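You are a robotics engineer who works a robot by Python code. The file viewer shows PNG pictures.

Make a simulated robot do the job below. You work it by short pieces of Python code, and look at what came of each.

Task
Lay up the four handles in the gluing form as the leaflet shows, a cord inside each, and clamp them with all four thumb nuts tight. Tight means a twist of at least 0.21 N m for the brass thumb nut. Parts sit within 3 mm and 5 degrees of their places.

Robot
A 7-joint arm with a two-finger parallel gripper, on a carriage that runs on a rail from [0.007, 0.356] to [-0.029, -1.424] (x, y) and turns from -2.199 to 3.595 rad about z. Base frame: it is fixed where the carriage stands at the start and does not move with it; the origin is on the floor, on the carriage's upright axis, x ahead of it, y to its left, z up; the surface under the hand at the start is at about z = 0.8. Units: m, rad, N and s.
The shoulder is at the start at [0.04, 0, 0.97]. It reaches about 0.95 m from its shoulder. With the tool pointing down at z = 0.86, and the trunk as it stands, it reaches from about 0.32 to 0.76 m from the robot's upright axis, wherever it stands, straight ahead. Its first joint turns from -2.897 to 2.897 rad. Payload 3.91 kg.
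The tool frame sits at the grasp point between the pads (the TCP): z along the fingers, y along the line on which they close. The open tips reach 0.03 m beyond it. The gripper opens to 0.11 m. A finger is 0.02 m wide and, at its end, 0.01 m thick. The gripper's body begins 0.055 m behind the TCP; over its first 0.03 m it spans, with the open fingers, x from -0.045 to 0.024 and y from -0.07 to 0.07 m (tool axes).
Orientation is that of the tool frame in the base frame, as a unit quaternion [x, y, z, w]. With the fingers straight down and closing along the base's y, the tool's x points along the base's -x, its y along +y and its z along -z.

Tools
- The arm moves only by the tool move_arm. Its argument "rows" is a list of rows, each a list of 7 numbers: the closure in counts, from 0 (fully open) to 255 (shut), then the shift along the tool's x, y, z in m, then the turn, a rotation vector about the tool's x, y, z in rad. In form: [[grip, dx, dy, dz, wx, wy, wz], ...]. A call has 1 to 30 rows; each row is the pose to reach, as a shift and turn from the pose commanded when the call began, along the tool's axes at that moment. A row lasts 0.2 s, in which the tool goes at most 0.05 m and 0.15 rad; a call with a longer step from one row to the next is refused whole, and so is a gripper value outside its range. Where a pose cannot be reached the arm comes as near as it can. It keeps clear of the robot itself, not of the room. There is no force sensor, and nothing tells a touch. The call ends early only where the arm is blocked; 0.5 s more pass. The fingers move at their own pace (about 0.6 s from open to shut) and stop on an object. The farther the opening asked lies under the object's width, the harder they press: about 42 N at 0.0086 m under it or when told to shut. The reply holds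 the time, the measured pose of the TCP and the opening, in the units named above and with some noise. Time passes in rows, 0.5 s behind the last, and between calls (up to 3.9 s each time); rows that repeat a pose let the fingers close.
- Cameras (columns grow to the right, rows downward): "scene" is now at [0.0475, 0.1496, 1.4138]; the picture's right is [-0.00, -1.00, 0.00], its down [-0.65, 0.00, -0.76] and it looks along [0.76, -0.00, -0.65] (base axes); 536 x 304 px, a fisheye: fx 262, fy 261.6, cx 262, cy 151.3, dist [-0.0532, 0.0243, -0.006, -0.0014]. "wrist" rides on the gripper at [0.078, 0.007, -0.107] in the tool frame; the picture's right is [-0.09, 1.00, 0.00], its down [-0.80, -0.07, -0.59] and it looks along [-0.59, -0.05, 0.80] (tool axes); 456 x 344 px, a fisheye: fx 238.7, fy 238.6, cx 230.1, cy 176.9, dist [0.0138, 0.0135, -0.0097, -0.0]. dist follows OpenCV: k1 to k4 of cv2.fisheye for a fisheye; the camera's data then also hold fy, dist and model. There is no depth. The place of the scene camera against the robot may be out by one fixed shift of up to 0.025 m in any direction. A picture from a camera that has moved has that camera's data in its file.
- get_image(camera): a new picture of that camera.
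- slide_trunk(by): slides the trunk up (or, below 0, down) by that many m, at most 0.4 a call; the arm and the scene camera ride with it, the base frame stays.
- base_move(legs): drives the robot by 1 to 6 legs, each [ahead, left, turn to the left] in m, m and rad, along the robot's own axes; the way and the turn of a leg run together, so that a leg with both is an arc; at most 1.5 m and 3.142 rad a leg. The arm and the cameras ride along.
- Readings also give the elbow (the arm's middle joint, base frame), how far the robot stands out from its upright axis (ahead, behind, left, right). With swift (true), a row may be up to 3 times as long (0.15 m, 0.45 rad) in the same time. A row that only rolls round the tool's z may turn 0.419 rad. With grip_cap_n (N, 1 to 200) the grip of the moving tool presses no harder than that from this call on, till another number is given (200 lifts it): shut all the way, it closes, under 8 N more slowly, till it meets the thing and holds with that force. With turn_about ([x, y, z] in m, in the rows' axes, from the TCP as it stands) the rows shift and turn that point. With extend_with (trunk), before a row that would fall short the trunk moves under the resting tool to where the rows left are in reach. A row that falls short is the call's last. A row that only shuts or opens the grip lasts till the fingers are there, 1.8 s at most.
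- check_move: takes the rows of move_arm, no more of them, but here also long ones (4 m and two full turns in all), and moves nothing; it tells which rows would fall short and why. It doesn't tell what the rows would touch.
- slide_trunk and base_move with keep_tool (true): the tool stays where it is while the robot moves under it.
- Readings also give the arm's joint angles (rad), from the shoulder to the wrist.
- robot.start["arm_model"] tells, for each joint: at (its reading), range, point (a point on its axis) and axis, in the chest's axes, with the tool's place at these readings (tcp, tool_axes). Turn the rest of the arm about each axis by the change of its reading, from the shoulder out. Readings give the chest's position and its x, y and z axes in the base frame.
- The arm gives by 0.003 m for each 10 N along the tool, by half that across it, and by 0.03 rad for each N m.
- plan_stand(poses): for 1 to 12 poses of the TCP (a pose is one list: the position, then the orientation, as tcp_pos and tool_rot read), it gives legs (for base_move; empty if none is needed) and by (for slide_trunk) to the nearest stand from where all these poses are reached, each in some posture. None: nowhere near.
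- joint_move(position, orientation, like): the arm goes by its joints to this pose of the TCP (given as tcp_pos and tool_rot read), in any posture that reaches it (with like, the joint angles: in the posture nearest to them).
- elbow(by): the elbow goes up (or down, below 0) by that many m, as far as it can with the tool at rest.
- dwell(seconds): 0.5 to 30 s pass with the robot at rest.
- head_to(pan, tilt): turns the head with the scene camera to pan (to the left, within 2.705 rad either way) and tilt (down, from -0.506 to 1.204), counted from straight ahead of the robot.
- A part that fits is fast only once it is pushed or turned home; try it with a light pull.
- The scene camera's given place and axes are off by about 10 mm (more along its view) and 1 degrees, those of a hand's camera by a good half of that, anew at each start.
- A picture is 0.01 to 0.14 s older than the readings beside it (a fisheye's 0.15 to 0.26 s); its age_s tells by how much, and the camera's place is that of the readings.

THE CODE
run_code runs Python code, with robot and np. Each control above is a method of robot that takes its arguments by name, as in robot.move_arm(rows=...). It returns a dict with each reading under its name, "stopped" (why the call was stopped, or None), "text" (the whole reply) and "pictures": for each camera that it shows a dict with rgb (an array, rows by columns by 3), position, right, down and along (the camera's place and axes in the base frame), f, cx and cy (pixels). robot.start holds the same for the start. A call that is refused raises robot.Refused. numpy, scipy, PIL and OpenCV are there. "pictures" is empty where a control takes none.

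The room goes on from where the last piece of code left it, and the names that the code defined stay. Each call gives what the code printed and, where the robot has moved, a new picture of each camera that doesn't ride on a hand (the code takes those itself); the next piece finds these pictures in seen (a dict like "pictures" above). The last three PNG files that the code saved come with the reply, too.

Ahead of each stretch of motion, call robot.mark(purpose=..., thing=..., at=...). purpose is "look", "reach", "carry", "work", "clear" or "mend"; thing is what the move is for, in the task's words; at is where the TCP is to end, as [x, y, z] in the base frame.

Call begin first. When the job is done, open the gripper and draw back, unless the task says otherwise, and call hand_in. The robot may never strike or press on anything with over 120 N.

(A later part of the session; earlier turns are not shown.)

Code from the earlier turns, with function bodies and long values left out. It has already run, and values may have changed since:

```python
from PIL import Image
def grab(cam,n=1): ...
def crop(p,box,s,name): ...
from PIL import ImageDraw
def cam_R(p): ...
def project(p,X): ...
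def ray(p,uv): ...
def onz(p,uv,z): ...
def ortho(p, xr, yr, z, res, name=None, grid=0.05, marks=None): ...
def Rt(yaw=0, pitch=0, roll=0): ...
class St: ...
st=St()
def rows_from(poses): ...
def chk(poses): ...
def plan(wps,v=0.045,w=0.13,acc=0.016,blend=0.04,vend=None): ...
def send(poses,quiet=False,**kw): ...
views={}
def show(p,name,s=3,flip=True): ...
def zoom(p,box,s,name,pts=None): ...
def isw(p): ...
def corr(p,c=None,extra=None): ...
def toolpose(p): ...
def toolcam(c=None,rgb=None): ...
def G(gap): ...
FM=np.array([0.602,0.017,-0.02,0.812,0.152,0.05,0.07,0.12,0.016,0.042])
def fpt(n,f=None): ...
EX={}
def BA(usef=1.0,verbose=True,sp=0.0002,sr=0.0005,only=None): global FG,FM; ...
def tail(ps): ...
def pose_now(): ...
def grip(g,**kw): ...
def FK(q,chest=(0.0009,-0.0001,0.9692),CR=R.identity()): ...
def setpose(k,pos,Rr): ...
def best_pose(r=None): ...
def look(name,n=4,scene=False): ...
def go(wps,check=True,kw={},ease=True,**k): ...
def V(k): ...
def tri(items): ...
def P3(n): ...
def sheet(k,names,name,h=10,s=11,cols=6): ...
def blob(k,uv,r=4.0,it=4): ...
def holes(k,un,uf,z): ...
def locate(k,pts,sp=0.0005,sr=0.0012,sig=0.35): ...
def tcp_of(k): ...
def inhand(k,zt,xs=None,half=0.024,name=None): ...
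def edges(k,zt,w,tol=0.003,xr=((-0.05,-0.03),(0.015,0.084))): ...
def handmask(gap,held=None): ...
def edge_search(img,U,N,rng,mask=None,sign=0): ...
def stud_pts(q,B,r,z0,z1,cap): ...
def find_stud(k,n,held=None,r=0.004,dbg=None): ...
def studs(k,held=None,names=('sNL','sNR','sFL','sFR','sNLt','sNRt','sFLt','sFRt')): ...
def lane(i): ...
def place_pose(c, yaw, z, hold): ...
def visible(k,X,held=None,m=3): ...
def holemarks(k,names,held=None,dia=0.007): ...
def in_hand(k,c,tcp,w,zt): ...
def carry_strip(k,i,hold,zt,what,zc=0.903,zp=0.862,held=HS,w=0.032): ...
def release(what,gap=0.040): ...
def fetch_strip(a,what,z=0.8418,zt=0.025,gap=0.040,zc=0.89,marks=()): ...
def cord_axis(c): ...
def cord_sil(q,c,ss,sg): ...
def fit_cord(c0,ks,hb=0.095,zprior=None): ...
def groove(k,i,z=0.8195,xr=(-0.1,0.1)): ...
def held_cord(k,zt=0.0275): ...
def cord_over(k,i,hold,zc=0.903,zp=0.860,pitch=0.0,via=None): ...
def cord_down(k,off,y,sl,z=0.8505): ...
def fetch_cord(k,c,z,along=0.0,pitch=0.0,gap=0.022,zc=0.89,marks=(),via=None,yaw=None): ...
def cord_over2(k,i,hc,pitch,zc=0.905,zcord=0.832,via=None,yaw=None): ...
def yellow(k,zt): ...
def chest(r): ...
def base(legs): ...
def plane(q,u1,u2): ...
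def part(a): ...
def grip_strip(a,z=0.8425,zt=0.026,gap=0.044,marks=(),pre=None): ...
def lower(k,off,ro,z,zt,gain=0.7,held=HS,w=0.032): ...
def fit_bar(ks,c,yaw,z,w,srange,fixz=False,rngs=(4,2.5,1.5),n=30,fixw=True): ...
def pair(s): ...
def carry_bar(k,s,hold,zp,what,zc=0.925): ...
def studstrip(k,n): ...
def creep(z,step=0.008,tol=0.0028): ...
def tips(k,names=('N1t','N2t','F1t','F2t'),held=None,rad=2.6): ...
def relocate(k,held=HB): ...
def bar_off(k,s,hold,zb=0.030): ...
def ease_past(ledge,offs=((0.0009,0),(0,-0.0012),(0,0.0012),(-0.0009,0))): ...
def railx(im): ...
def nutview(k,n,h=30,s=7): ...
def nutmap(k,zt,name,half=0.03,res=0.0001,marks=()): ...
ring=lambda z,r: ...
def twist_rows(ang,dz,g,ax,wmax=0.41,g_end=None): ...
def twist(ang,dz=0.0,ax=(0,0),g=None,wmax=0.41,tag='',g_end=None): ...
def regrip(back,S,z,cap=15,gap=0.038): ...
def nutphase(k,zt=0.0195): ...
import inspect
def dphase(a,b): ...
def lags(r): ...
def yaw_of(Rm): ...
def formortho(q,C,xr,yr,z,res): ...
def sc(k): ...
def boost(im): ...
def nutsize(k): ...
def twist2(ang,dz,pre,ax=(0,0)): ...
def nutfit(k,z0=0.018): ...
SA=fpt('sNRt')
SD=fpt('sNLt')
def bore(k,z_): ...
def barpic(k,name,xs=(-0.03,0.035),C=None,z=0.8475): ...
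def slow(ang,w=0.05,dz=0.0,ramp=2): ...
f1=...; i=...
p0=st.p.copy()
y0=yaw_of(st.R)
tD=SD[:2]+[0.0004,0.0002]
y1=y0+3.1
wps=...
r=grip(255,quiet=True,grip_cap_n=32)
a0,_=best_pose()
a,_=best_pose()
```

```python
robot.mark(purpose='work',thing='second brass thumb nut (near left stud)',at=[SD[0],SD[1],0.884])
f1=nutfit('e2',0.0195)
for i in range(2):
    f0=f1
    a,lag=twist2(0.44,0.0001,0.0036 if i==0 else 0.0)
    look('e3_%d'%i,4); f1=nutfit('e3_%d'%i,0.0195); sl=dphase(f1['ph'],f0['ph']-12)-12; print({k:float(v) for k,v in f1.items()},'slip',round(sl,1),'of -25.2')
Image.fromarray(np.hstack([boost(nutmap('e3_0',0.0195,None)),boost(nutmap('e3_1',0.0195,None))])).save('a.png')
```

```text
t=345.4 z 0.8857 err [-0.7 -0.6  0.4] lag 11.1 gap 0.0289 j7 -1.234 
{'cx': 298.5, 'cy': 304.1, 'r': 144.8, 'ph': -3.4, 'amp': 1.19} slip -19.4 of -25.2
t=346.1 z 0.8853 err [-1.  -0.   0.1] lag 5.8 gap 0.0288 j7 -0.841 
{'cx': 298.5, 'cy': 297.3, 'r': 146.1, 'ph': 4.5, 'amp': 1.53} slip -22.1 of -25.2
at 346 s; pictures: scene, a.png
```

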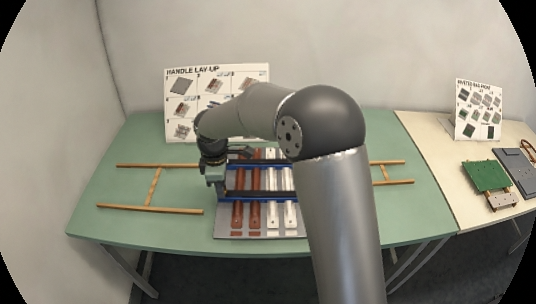

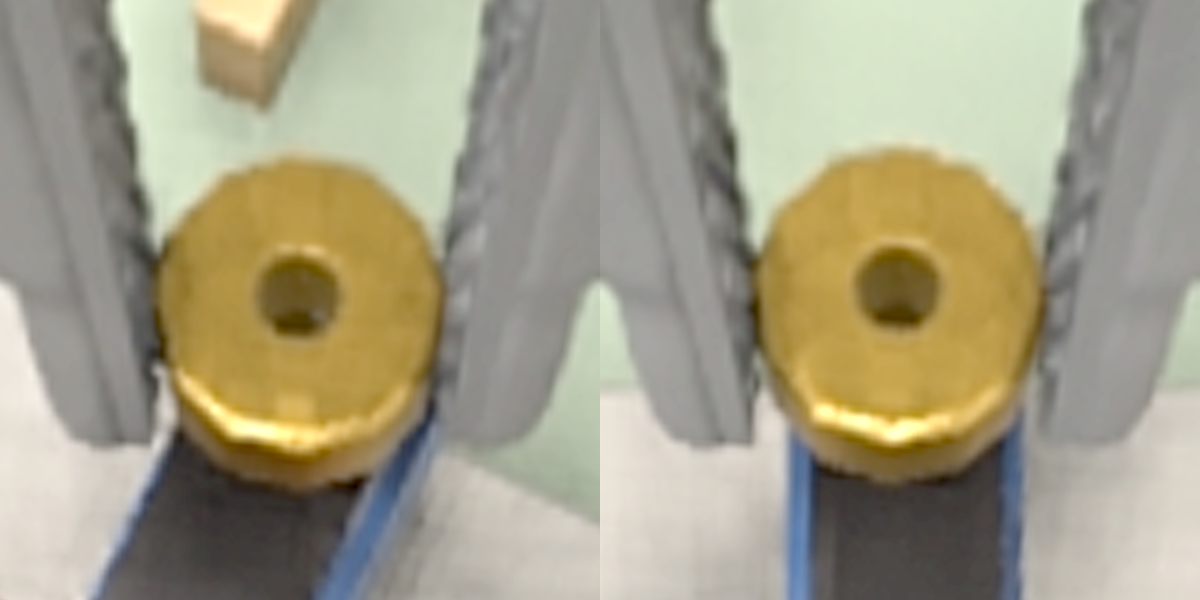

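```python
robot.mark(purpose='mend',thing='second brass thumb nut (near left stud), slacken',at=[SD[0],SD[1],0.886])
r=grip(255,quiet=True,grip_cap_n=200); print(r['finger_gap'],lags(r))
look('e4',4); f1=nutfit('e4',0.0195); print(f1)
for i in range(3):
    f0=f1
    a,lag=slow(-0.39,0.13,-0.00008)
    look('e5_%d'%i,4); f1=nutfit('e5_%d'%i,0.0195); sl=dphase(f1['ph'],f0['ph']+11)+11; print({k:float(v) for k,v in f1.items()},'slip',round(sl,1),'of 22.3')
    if sl<3: break
Image.fromarray(np.hstack([boost(nutmap('e4',0.0195,None)),boost(nutmap('e5_%d'%i,0.0195,None))])).save('a.png')
```

```text
0.0285 [np.float64(4.1), np.float64(3.2), np.float64(3.2)]
{'cx': np.float64(298.7), 'cy': np.float64(304.4), 'r': np.float64(145.6), 'ph': np.float64(-1.7), 'amp': np.float64(1.02)}
t=347.5 z 0.8853 err [-0.8  0.  -0. ] lag -14.6 gap 0.0285 j7 -1.168 
{'cx': 298.6, 'cy': 301.8, 'r': 146.0, 'ph': 0.9, 'amp': 0.64} slip 2.6 of 22.3
at 348 s; pictures: scene, a.png
```

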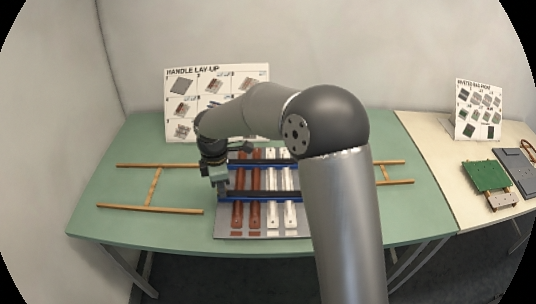

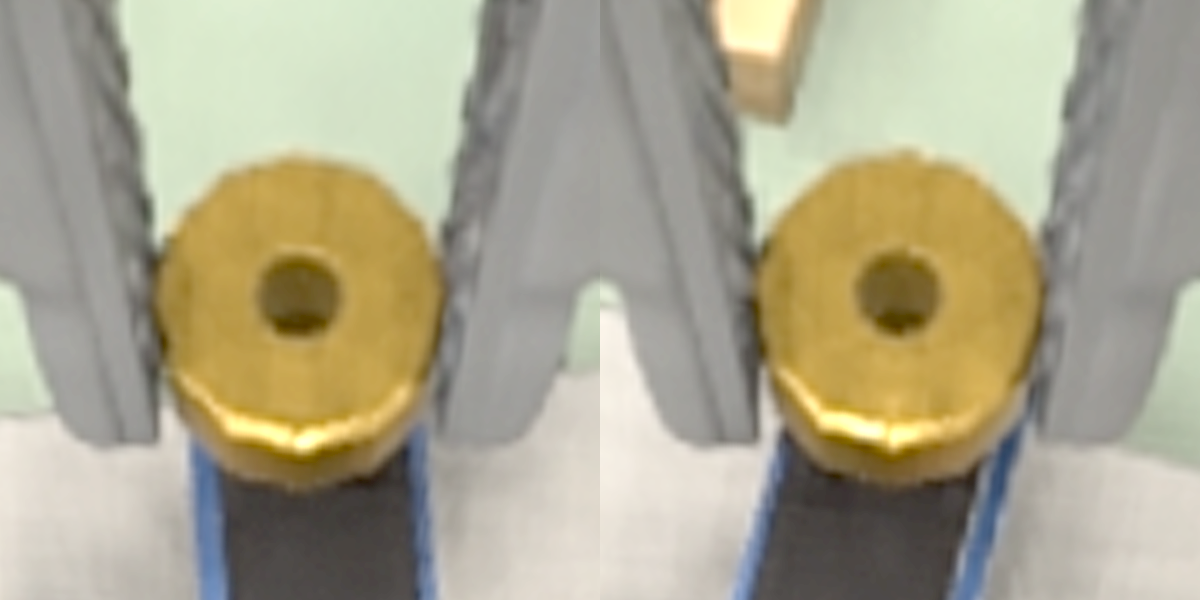

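```python
for i in range(2):
    f0=f1
    a,lag=slow(-0.9,0.18,-0.00018)
    look('e6_%d'%i,4); f1=nutfit('e6_%d'%i,0.0195); sl=dphase(f1['ph'],f0['ph']+11)+11; print({k:float(v) for k,v in f1.items()},'slip',round(sl,1),'mod 30 (21.6 if it stands)')
Image.fromarray(np.hstack([boost(nutmap('e6_0',0.0195,None)),boost(nutmap('e6_1',0.0195,None))])).save('a.png')
```

```text
t=348.9 z 0.8854 err [-1.1 -0.7 -0. ] lag -12.9 gap 0.0285 j7 -1.976 
{'cx': 299.0, 'cy': 301.1, 'r': 145.4, 'ph': 2.1, 'amp': 0.95} slip 1.2 mod 30 (21.6 if it stands)
t=350.3 z 0.887 err [-1.5 -0.9  1.4] lag -1.4 gap 0.0285 j7 -2.77 
{'cx': 297.1, 'cy': 296.4, 'r': 146.8, 'ph': 3.5, 'amp': 1.4} slip 1.4 mod 30 (21.6 if it stands)
at 350 s; pictures: scene, a.png
```

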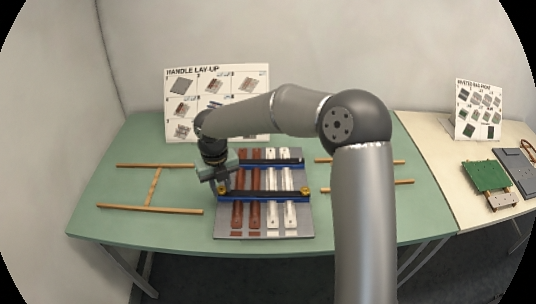

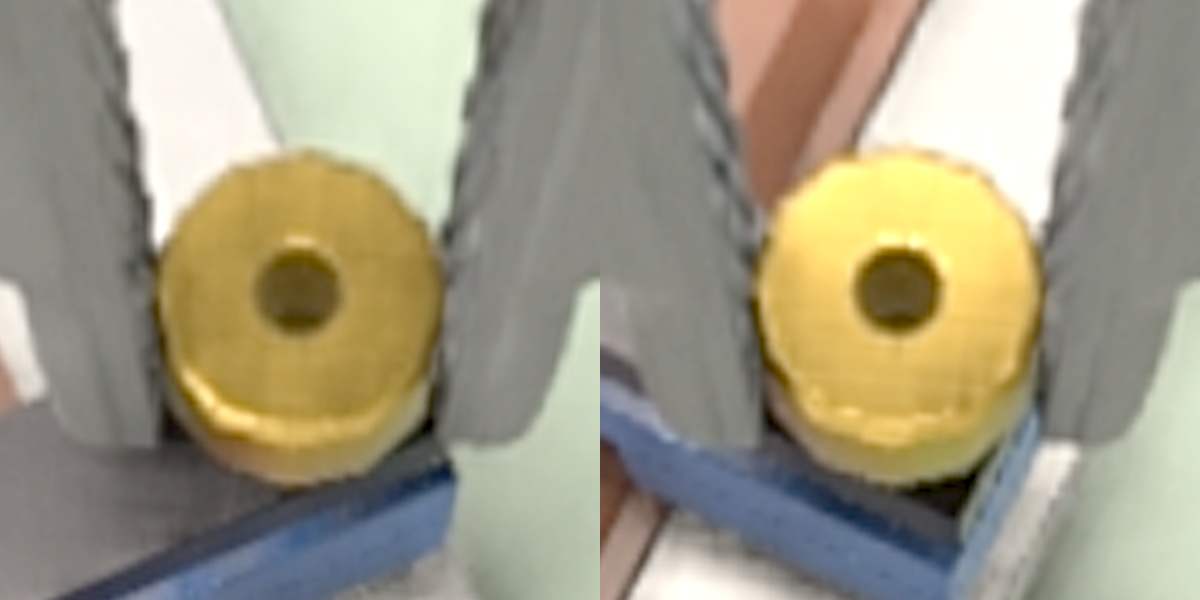

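```python
def goroll(wps,w=0.33,v=0.045,blend=0.018,acc=0.016):
    """wps: (pos, roll about the tool's z from now, grip); tool upright"""
    ps=tail(plan([(p,[0,0,a],g) for p,a,g in wps],w=w,v=v,blend=blend,acc=acc))
    th=np.unwrap(np.r_[0,[(st.R.inv()*q[1]).as_rotvec()[2] for q in ps]])[1:]
    rows=[[float(np.clip(round(q[2],1),0,255))]+[float(x) for x in st.R.inv().apply(q[0]-st.p)]+[0.,0.,float(t)] for q,t in zip(ps,th)]
    assert len(rows)<=30,len(rows)
    t=robot.check_move(rows=rows)['text']
    if 'every row is in reach' not in t: print(t); raise RuntimeError('reach')
    r=robot.move_arm(rows=rows,swift=True); st.p=np.array(ps[-1][0]); st.R=ps[-1][1]; st.g=ps[-1][2]; st.last=r
    a,A=best_pose(); print('t=%.1f n=%d'%(r['clock'],len(rows)),'cmd',np.round(st.p,4),'err',np.round((a-st.p)*1000,1),np.round((A*st.R.inv()).as_rotvec()*1000,1),'j7',r['joint angles'][6],r['stopped'] or '')
    if r['stopped'] or 'short' in r['text']: print(r['text']); raise RuntimeError('stopped')
    return r
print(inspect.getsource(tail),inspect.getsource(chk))
robot.mark(purpose='mend',thing='first brass thumb nut (near right stud), to slacken it so the bar lies level',at=[SA[0],SA[1],0.880])
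grip(G(0.042),quiet=True)
p0=st.p.copy(); y0=yaw_of(st.R)%(2*np.pi); print(y0); ang=y0+2.7; tA=SA[:2]+[0.0002,-0.0003]; g=G(0.042)
goroll([(np.r_[p0[:2],0.916],0.5,g),(np.r_[tA,0.913],ang-0.7,g),(np.r_[tA,0.8798],ang,g)])
look('m5',4,scene=True); print(nutfit('m5',0.0195))
Image.fromarray(nutmap('m5',0.0195,None)).save('a.png')
```

```text
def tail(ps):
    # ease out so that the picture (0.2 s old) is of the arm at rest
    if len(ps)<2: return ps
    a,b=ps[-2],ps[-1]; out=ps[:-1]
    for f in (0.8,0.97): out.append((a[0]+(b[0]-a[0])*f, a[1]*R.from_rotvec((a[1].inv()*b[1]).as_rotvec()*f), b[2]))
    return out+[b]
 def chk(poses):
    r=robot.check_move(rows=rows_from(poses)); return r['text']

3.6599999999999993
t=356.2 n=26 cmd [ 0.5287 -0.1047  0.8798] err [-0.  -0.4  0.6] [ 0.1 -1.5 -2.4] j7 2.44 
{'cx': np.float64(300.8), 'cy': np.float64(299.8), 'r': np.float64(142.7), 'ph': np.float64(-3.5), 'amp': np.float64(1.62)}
at 356 s; pictures: scene, a.png
```

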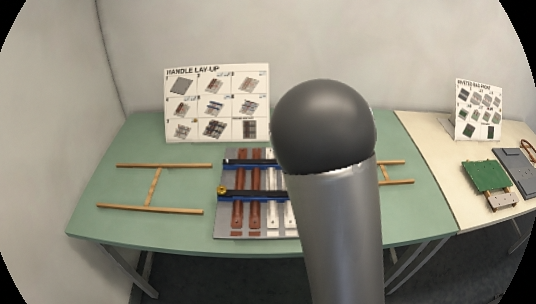

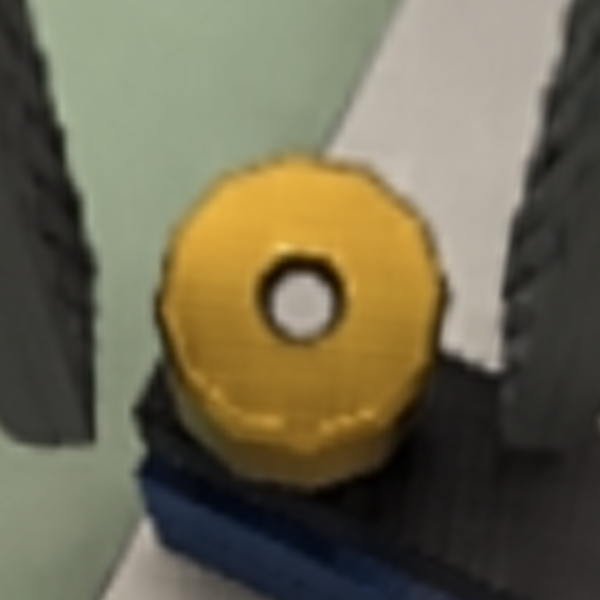

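```python
r=grip(255,quiet=True,grip_cap_n=200); print(r['finger_gap'],lags(r))
look('m6',4); f1=nutfit('m6',0.0195); print({k:float(v) for k,v in f1.items()})
for i in range(3):
    f0=f1
    a,lag=slow(-0.39,0.13,-0.00008)
    look('m7_%d'%i,4); f1=nutfit('m7_%d'%i,0.0195); sl=dphase(f1['ph'],f0['ph']+11)+11; print({k:float(v) for k,v in f1.items()},'slip',round(sl,1),'of 22.3')
    if sl<4: break
Image.fromarray(np.hstack([nutmap('m6',0.0195,None),nutmap('m7_%d'%i,0.0195,None)])).save('a.png')
```

```text
0.0287 [np.float64(-1.6), np.float64(-1.0), np.float64(-2.1)]
{'cx': 297.5, 'cy': 299.3, 'r': 146.6, 'ph': -3.7, 'amp': 1.51}
t=358.3 z 0.8806 err [0.1 0.2 0.8] lag 3.5 gap 0.0287 j7 2.096 
{'cx': 298.4, 'cy': 298.2, 'r': 145.9, 'ph': -4.1, 'amp': 1.21} slip -0.4 of 22.3
at 358 s; pictures: scene, a.png
```

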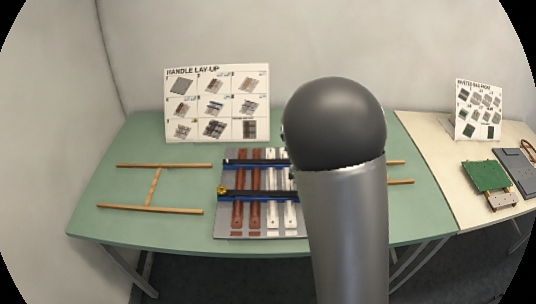

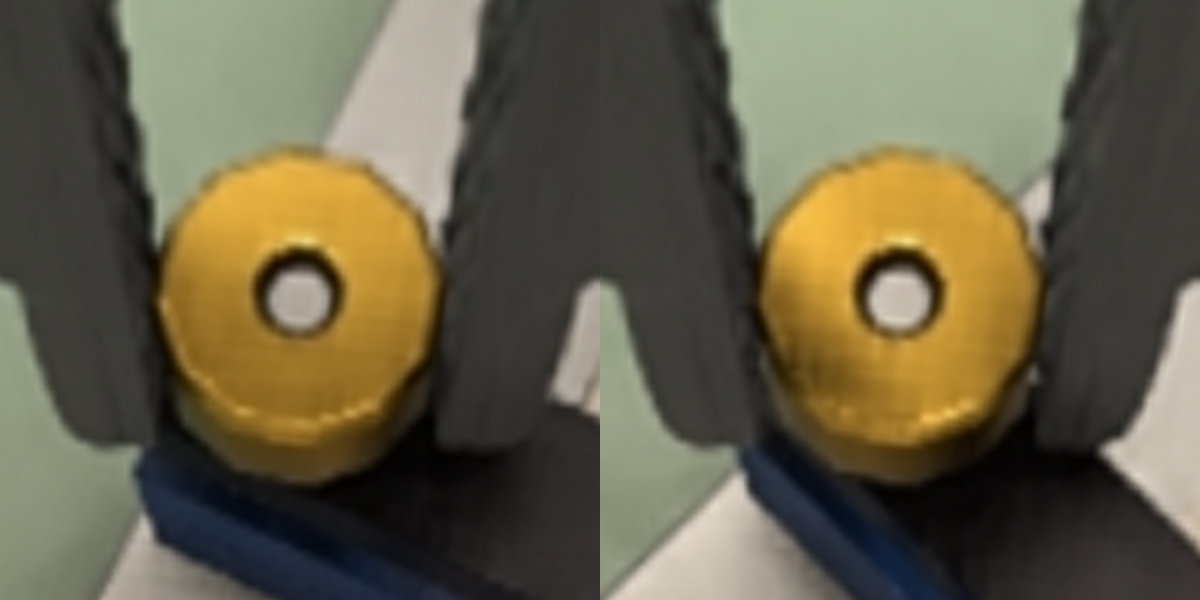

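```python
a,lag=twist(-5.4,-0.0011)
r=st.last
look('m8',8,scene=True); print({k:float(v) for k,v in nutfit('m8',0.0195).items()})
Image.fromarray(np.hstack([bore('nAt7',0.0195),bore('a12_1',0.0195),bore('m6',0.0195),bore('m8',0.0195)])).save('a.png')
sheet('m8',['N1t','N2t','N3t'],'b.png')
Image.fromarray(np.vstack([sc('m1_s'),sc('m8_s')])).save('c.png')
```

```text
t=361.6 turn -5.40 z 0.8818 err [-0.6 -0.4  0.8] lag mrad 2.6 gap 0.0287 j7 -2.686 elbow [0.2399, -0.2118, 1.2821] 
{'cx': 298.7, 'cy': 301.2, 'r': 144.3, 'ph': -4.1, 'amp': 1.34}
at 362 s; pictures: scene, a.png, b.png, c.png
```

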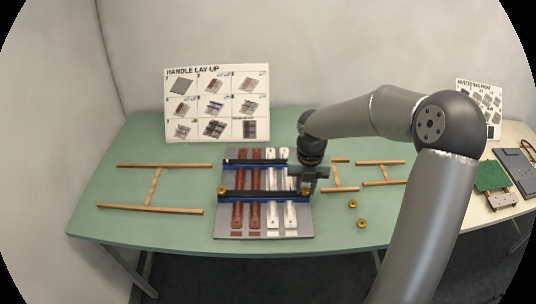

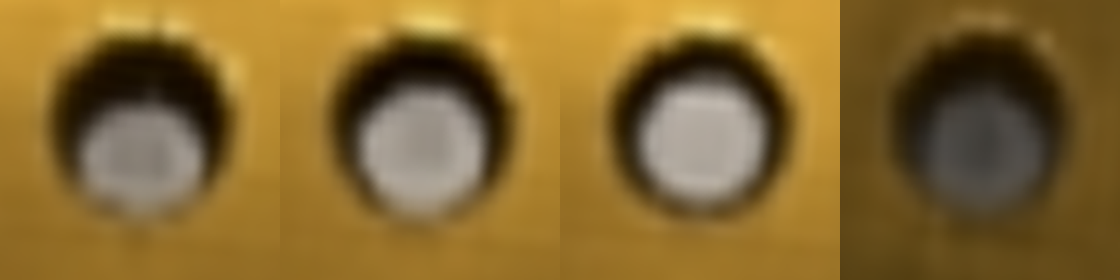

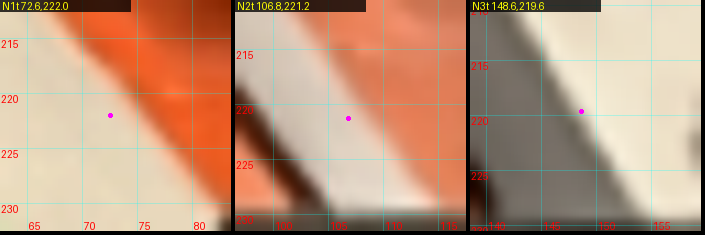

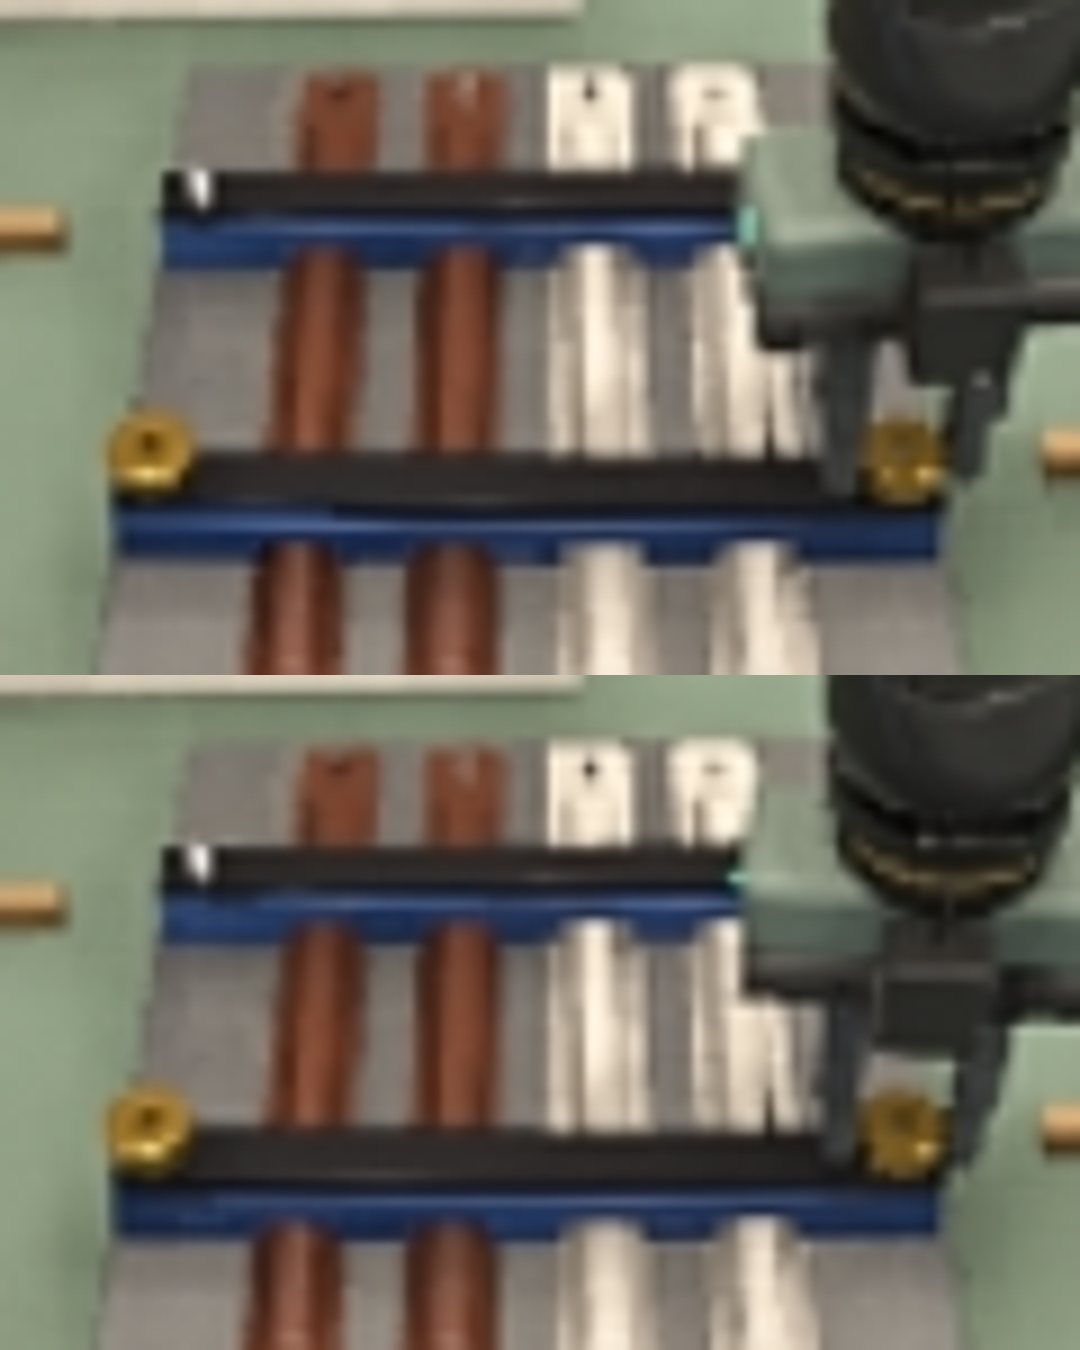

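```python
print('m8' in EX, yaw_of(st.R), tcp_of('m8')[0], yaw_of(tcp_of('m8')[1]))
q=V('m8'); I=Image.fromarray(q['rgb']).resize((912,688),Image.BICUBIC); d=ImageDraw.Draw(I)
for n in ['N1t','N2t','N3t','N4t']:
    u=project(q,fpt(n))*2+0.5; d.ellipse([u[0]-3,u[1]-3,u[0]+3,u[1]+3],outline=(255,0,255))
I.rotate(180).save('a.png'); barpic('m8','b.png')
```

```text
False 3.0900000000000007 [ 0.52801419 -0.10507471  0.88180394] 3.092598253705755
at 362 s; pictures: a.png, b.png
```

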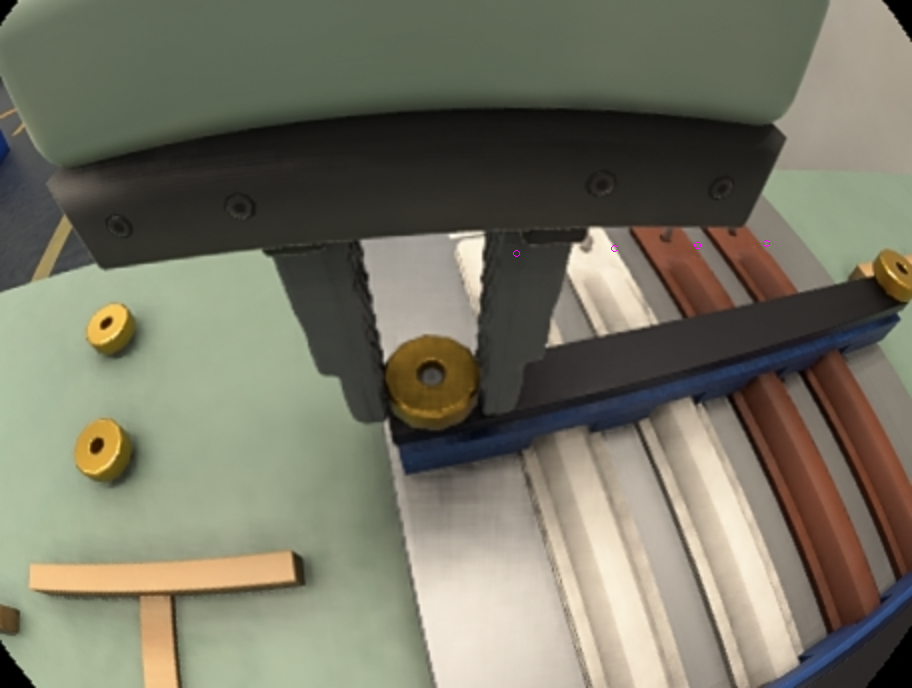

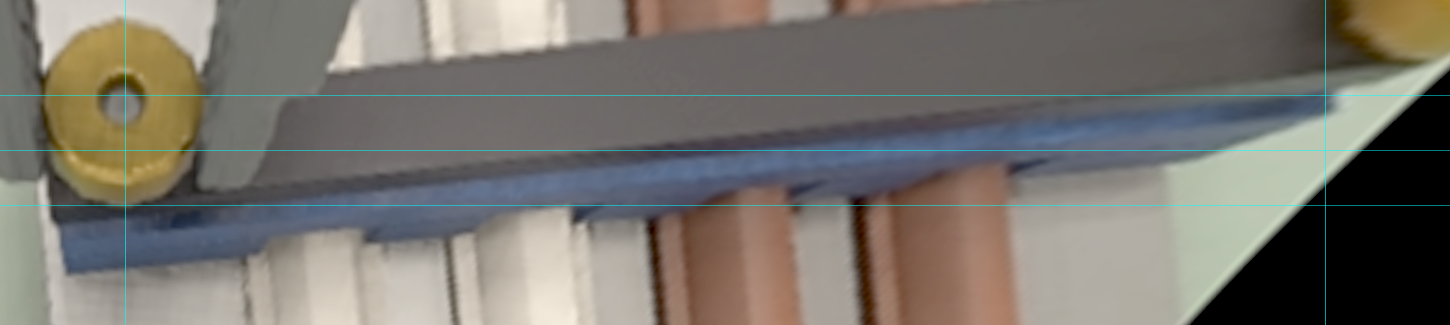

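```python
st.last=robot.dwell(seconds=0.5)
look('m9',10,scene=True)
sheet('m9',['N1t','N2t','N3t'],'c.png'); print(tips('m9'))
barpic('m9','b.png')
def crop180(k,u0,u1,v0,v1,s): return np.array(Image.fromarray(boost(views[k]['rgb'][::-1,::-1][v0:v1,u0:u1])).resize(((u1-u0)*s,(v1-v0)*s),Image.BICUBIC))
Image.fromarray(np.hstack([crop180('m8',356,456,115,205,7),crop180('m9',356,456,125,215,7)])).save('a.png')
```

```text
{}
at 362 s; pictures: scene, c.png, b.png, a.png
```

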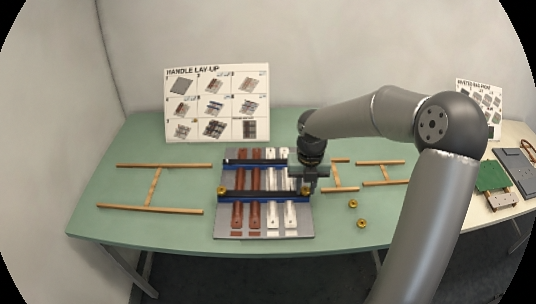

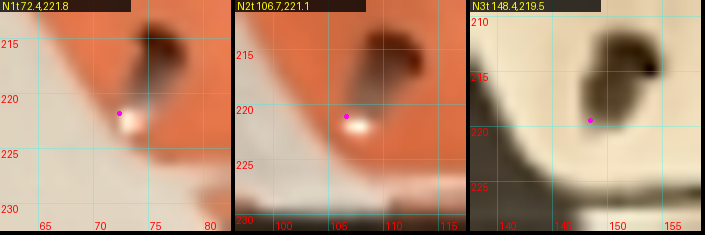

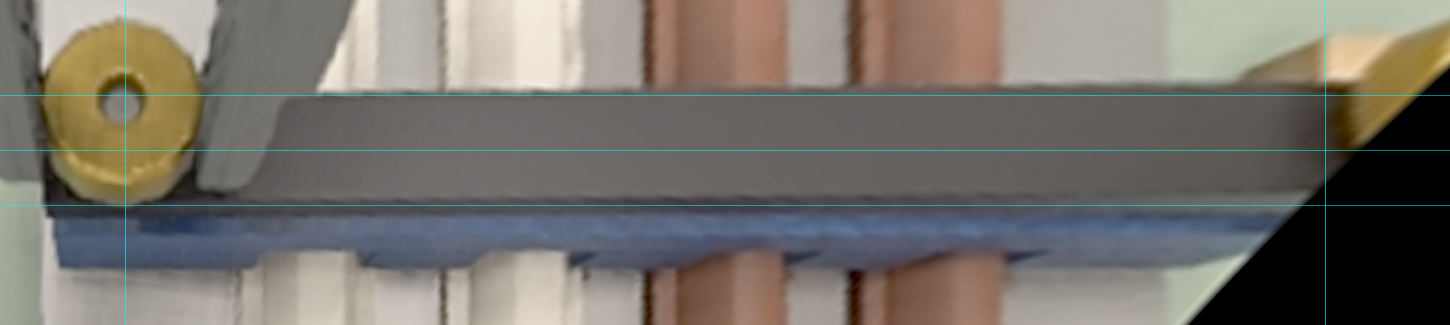

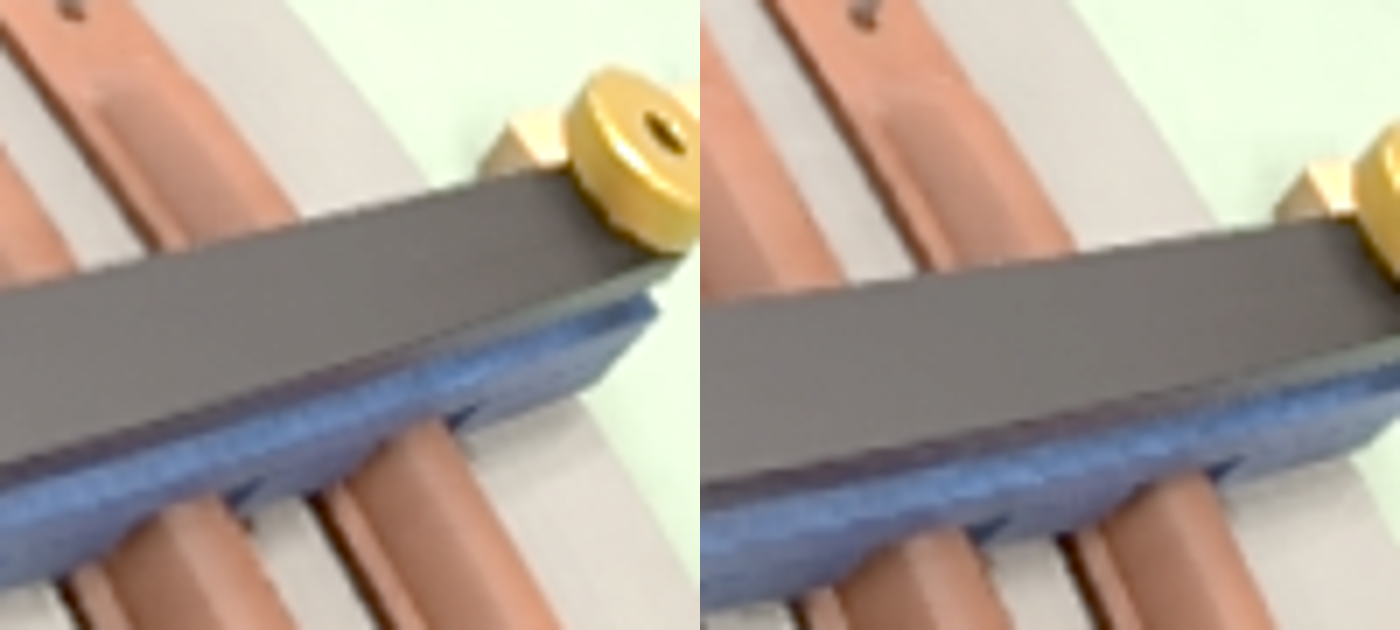

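```python
ub=(SD-SA)[:2]/np.linalg.norm((SD-SA)[:2]); Bp=SD[:2]-0.042*ub; yb=np.pi/2+FM[2]
robot.mark(purpose='mend',thing='near black bar, left end caught on its stud',at=[Bp[0],Bp[1],0.8765])
grip(G(0.042),quiet=True)
p0=st.p.copy(); y0=yaw_of(st.R)%(2*np.pi); g=G(0.042)
go([(np.r_[p0[:2],0.910],Rt(y0-0.15,0),g),(np.r_[Bp-0.02*ub,0.908],Rt(yb+0.1,0),g),(np.r_[Bp,0.890],Rt(yb,0),g)],w=0.143,blend=0.02)
look('k5',8,scene=True); show(views['k5'],'a.png',2); print(tips('k5'))
im=formortho(V('k5'),SD,(-0.03,0.03),(-0.13,0.03),0.8475,0.000125); im=(255*(im/255.)**0.55).astype(np.uint8)
I=Image.fromarray(im); d=ImageDraw.Draw(I,'RGBA')
for gg in(240-88,240,240+88): d.line([(0,gg),(1450,gg)],fill=(0,255,255,130))
d.line([(1040,0),(1040,480)],fill=(0,255,255,160)); I.save('b.png')
```

```text
t=366.0 n=16 cmd [0.5323 0.0938 0.89  ] err mm [ 0.1 -0.1 -0.8] mrad [-3.   1.8 -2.1] gap 0.0426
{'N1t': (341.89, 120.89), 'N2t': (348.66, 57.48), 'F1t': (22.26, 153.61)}
at 366 s; pictures: scene, a.png, b.png
```

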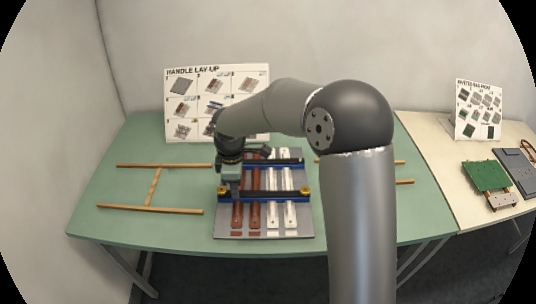

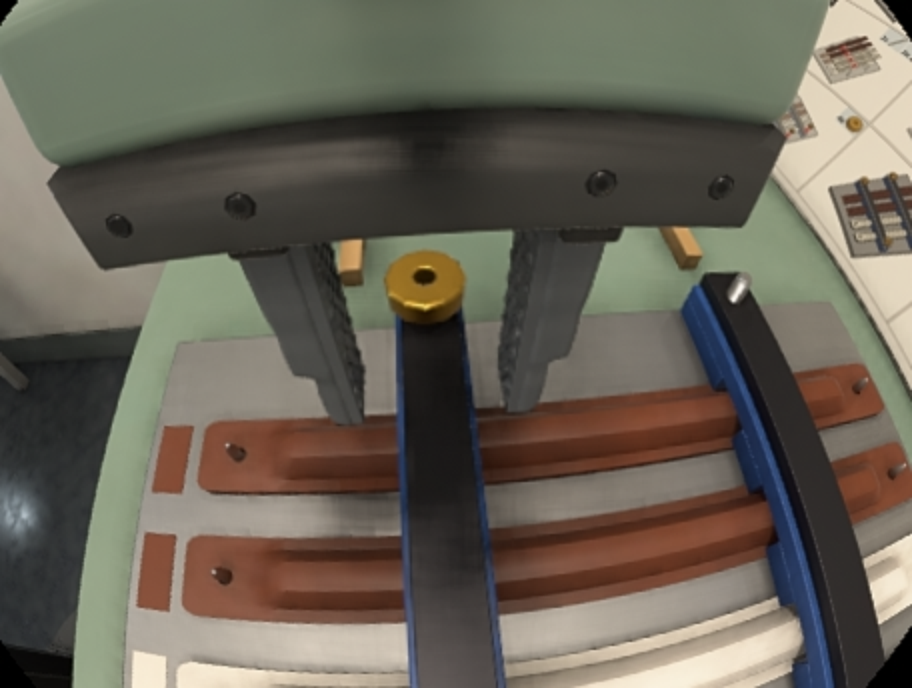

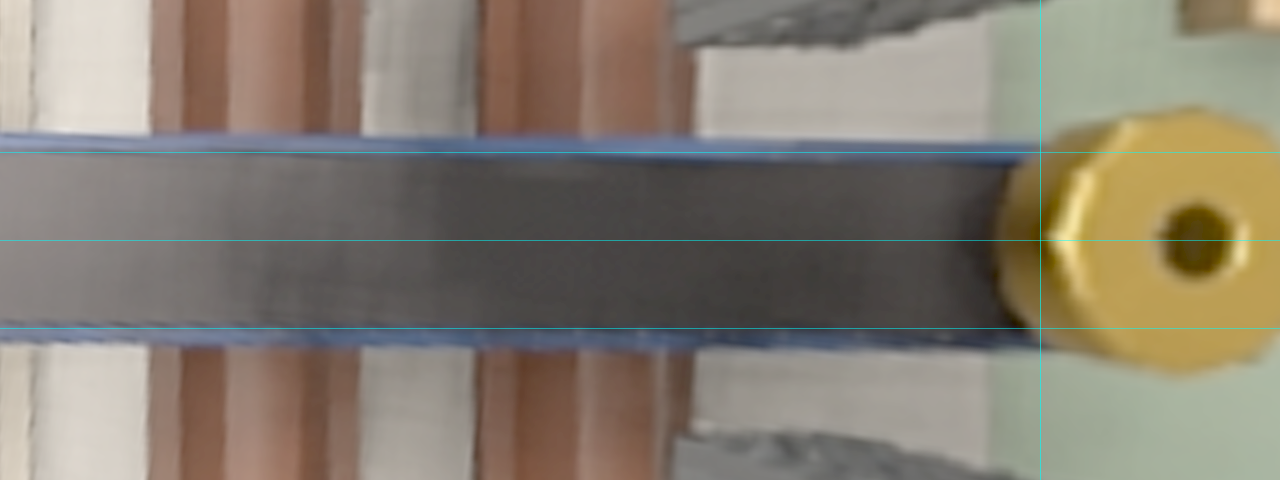

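```python
tp,tr=locate('k5',tips('k5'),sp=0.0006,sr=0.003); print(np.round(tp,4),np.round(best_pose()[0],4))
sheet('k5',['N1t','N2t','F1t','F2t','sFLt'],'c.png')
def edges(k,C,ycol,z,xr=0.018):
    im=formortho(V(k),C,(-xr,xr),(ycol-0.006,ycol+0.006),z,0.00005).astype(float).mean(1)
    b=gaussian_filter1d(im[:,2]-im[:,0],3); xs=np.arange(len(b))*0.00005-xr
    return xs,b,im
from scipy.ndimage import gaussian_filter1d
im=formortho(V('k5'),SD,(-0.02,0.02),(-0.13,0.03),0.8515,0.000125); im=(255*(im/255.)**0.55).astype(np.uint8)
im2=formortho(V('k5'),SD,(-0.02,0.02),(-0.13,0.03),0.8670,0.000125)
im3=formortho(V('k5'),SD,(-0.02,0.02),(-0.13,0.03),0.8415,0.000125); im3=(255*(im3/255.)**0.55).astype(np.uint8)
I=Image.fromarray(np.vstack([im,im2,im3])); d=ImageDraw.Draw(I,'RGBA')
for o in(0,320,640):
    for gg in(160-88,160,160+88): d.line([(0,gg+o),(1450,gg+o)],fill=(0,255,255,130))
d.line([(1040,0),(1040,960)],fill=(0,255,255,160)); I.save('b.png')
```

```text
k5 shift [ 0.1 -0.5  0.3 -1.1 -3.7  6.6] res [-0.1  0.   0.1 -0.2 -0.   0.2]
[0.5324 0.0932 0.8894] [0.5324 0.0937 0.8892]
at 366 s; pictures: c.png, b.png
```

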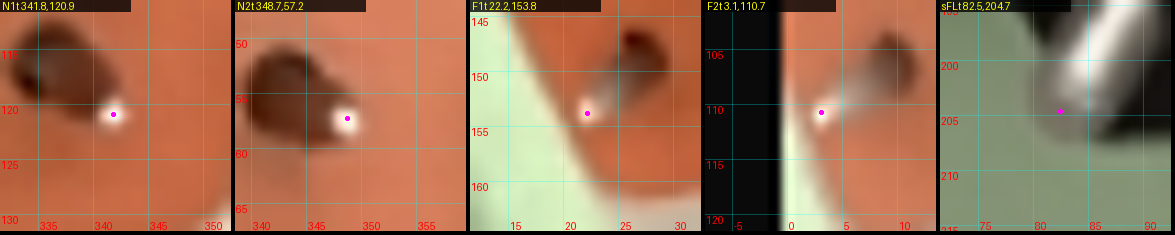

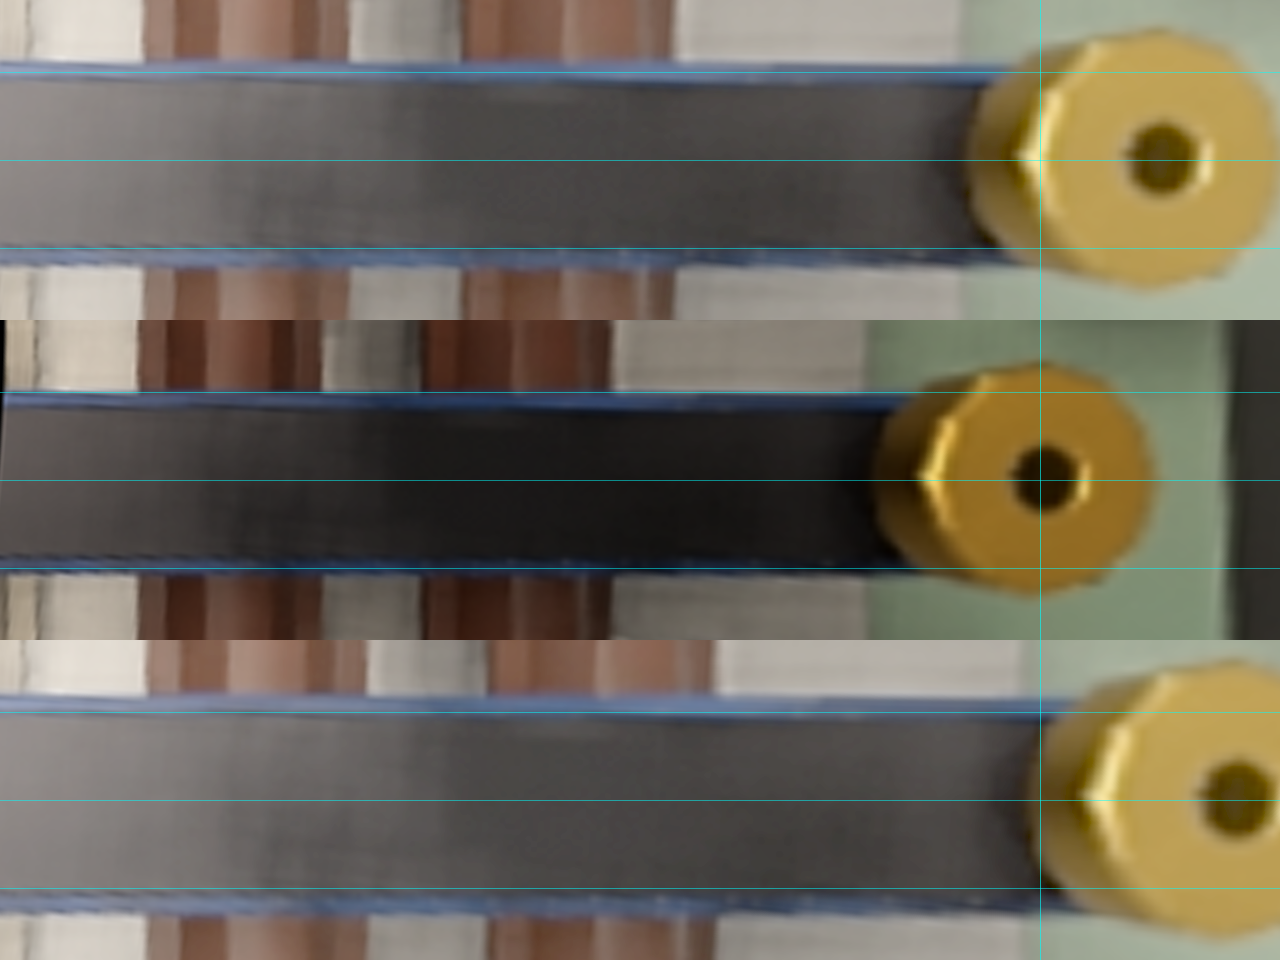

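```python
go([(np.r_[Bp,0.8768],st.R,G(0.034))])
r=grip(255,quiet=True,grip_cap_n=15); a,A=best_pose(); print('gap',r['finger_gap'],np.round(a,4),np.round((a-st.p)*1000,1))
look('k6',4)
ok=creep(0.8715,step=0.0055,tol=0.002); print(ok)
look('k7',6,scene=True)
def pic(k,z):
    im=formortho(V(k),SD,(-0.02,0.02),(-0.13,0.03),z,0.000125); return (255*(im/255.)**0.55).astype(np.uint8)
for k in('k6','k7'):
    t_=tips(k); 
    if len(t_)>=2: locate(k,t_,sp=0.0006,sr=0.003)
I=Image.fromarray(np.vstack([pic('k6',0.8515),pic('k7',0.8475)])); d=ImageDraw.Draw(I,'RGBA')
for o in(0,320):
    for gg in(160-88,160,160+88): d.line([(0,gg+o),(1450,gg+o)],fill=(0,255,255,130))
d.line([(1040,0),(1040,960)],fill=(0,255,255,160)); I.save('b.png')
Image.fromarray(np.hstack([crop180('k6',156,276,100,230,6),crop180('k7',156,276,100,230,6)])).save('a.png')
```

```text
t=366.9 n=4 cmd [0.5323 0.0938 0.8768] err mm [-1.1  0.7  0.6] mrad [-2.3  1.7 -1. ] gap 0.0345
gap 0.0003 [0.5313 0.0945 0.8774] [-1.1  0.7  0.6]
cmd z 0.8715 tcp [0.5318 0.095  0.8768] err [-0.6  1.2  5.3] [-0.9  1.1 -1. ]
False
k6 shift [ 0.2  0.1  0.1  0.3 -2.4 -0.6] res [-0.1 -0.   0.1  0.  -0.1  0. ]
k7 shift [ 0.  -0.3  0.6 -0.5 -2.1 -0.2] res [-0.   0.   0.1 -0.1 -0.1  0.1]
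at 370 s; pictures: scene, b.png, a.png
```

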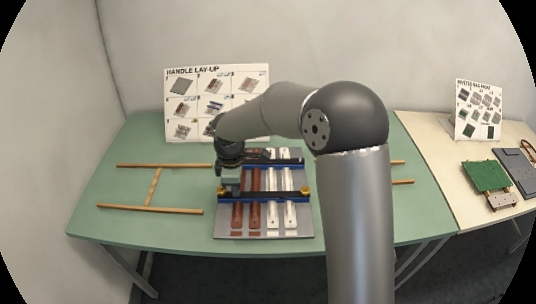

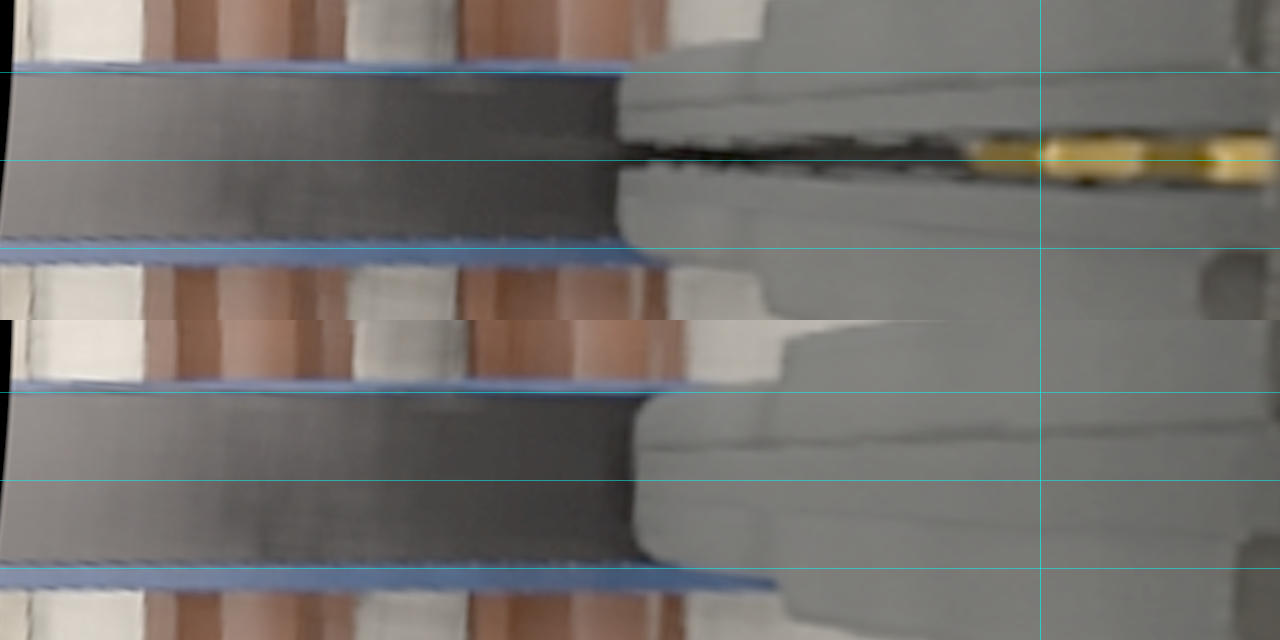

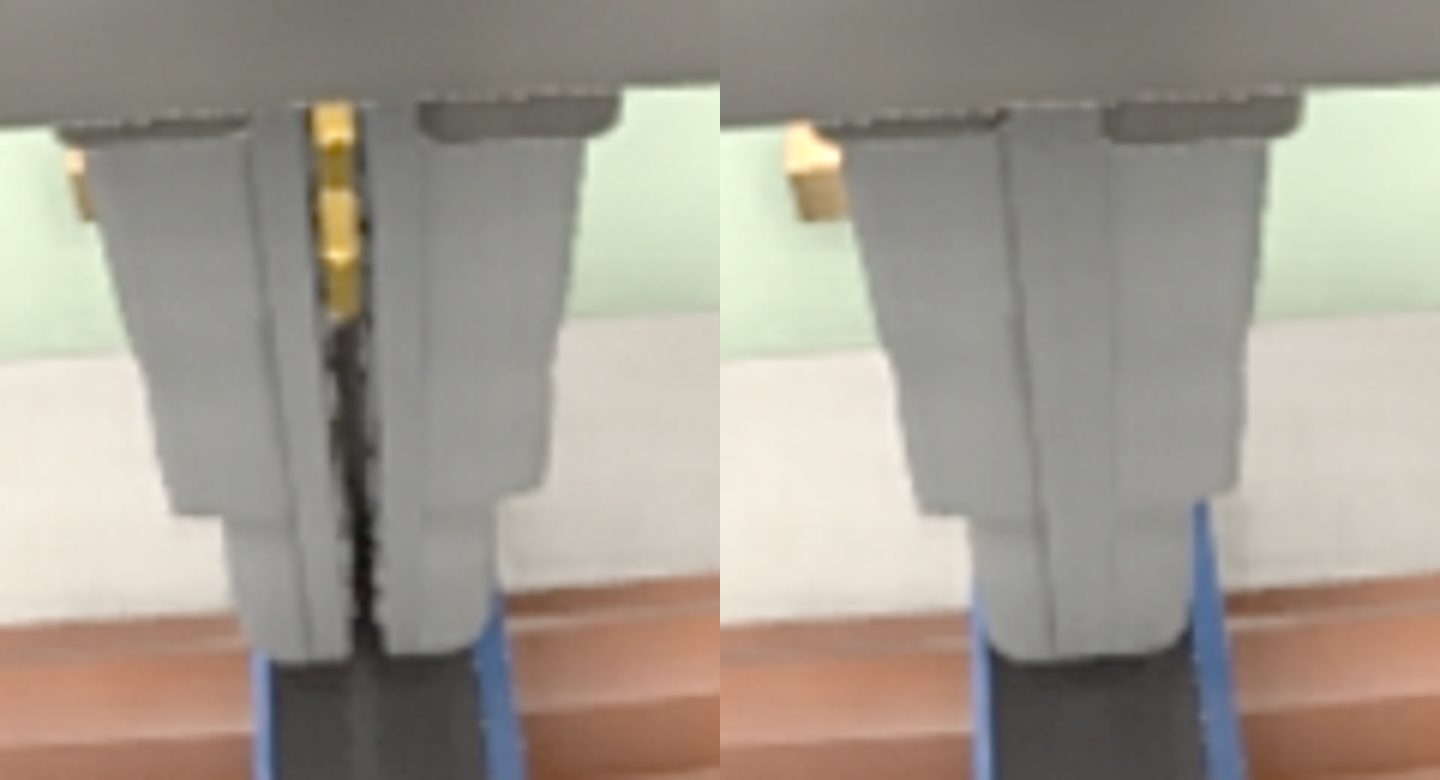

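```python
robot.mark(purpose='reach',thing='second brass thumb nut (near left stud)',at=[SD[0],SD[1],0.8865])
p0=st.p.copy(); y0=yaw_of(st.R); g=G(0.042); tD=SD[:2]+[0.0004,0.0001]; ang=-(3.5-y0)
goroll([(np.r_[p0[:2],0.892],0,230),(np.r_[p0[:2],0.911],-0.3,g),(np.r_[tD,0.912],ang+0.45,g),(np.r_[tD,0.8868],ang,g)],w=0.25,blend=0.012)
look('e7',6,scene=True); print({k:float(v) for k,v in nutfit('e7',0.0195).items()})
Image.fromarray(boost(nutmap('e7',0.0195,None))).save('a.png'); barpic('e7','b.png')
```

```text
t=373.1 n=16 cmd [0.5336 0.1359 0.8868] err [0.  0.2 0.3] [-2.5  0.9 -1.9] j7 -2.588 
{'cx': 289.5, 'cy': 298.3, 'r': 143.3, 'ph': -7.9, 'amp': 1.72}
at 373 s; pictures: scene, a.png, b.png
```

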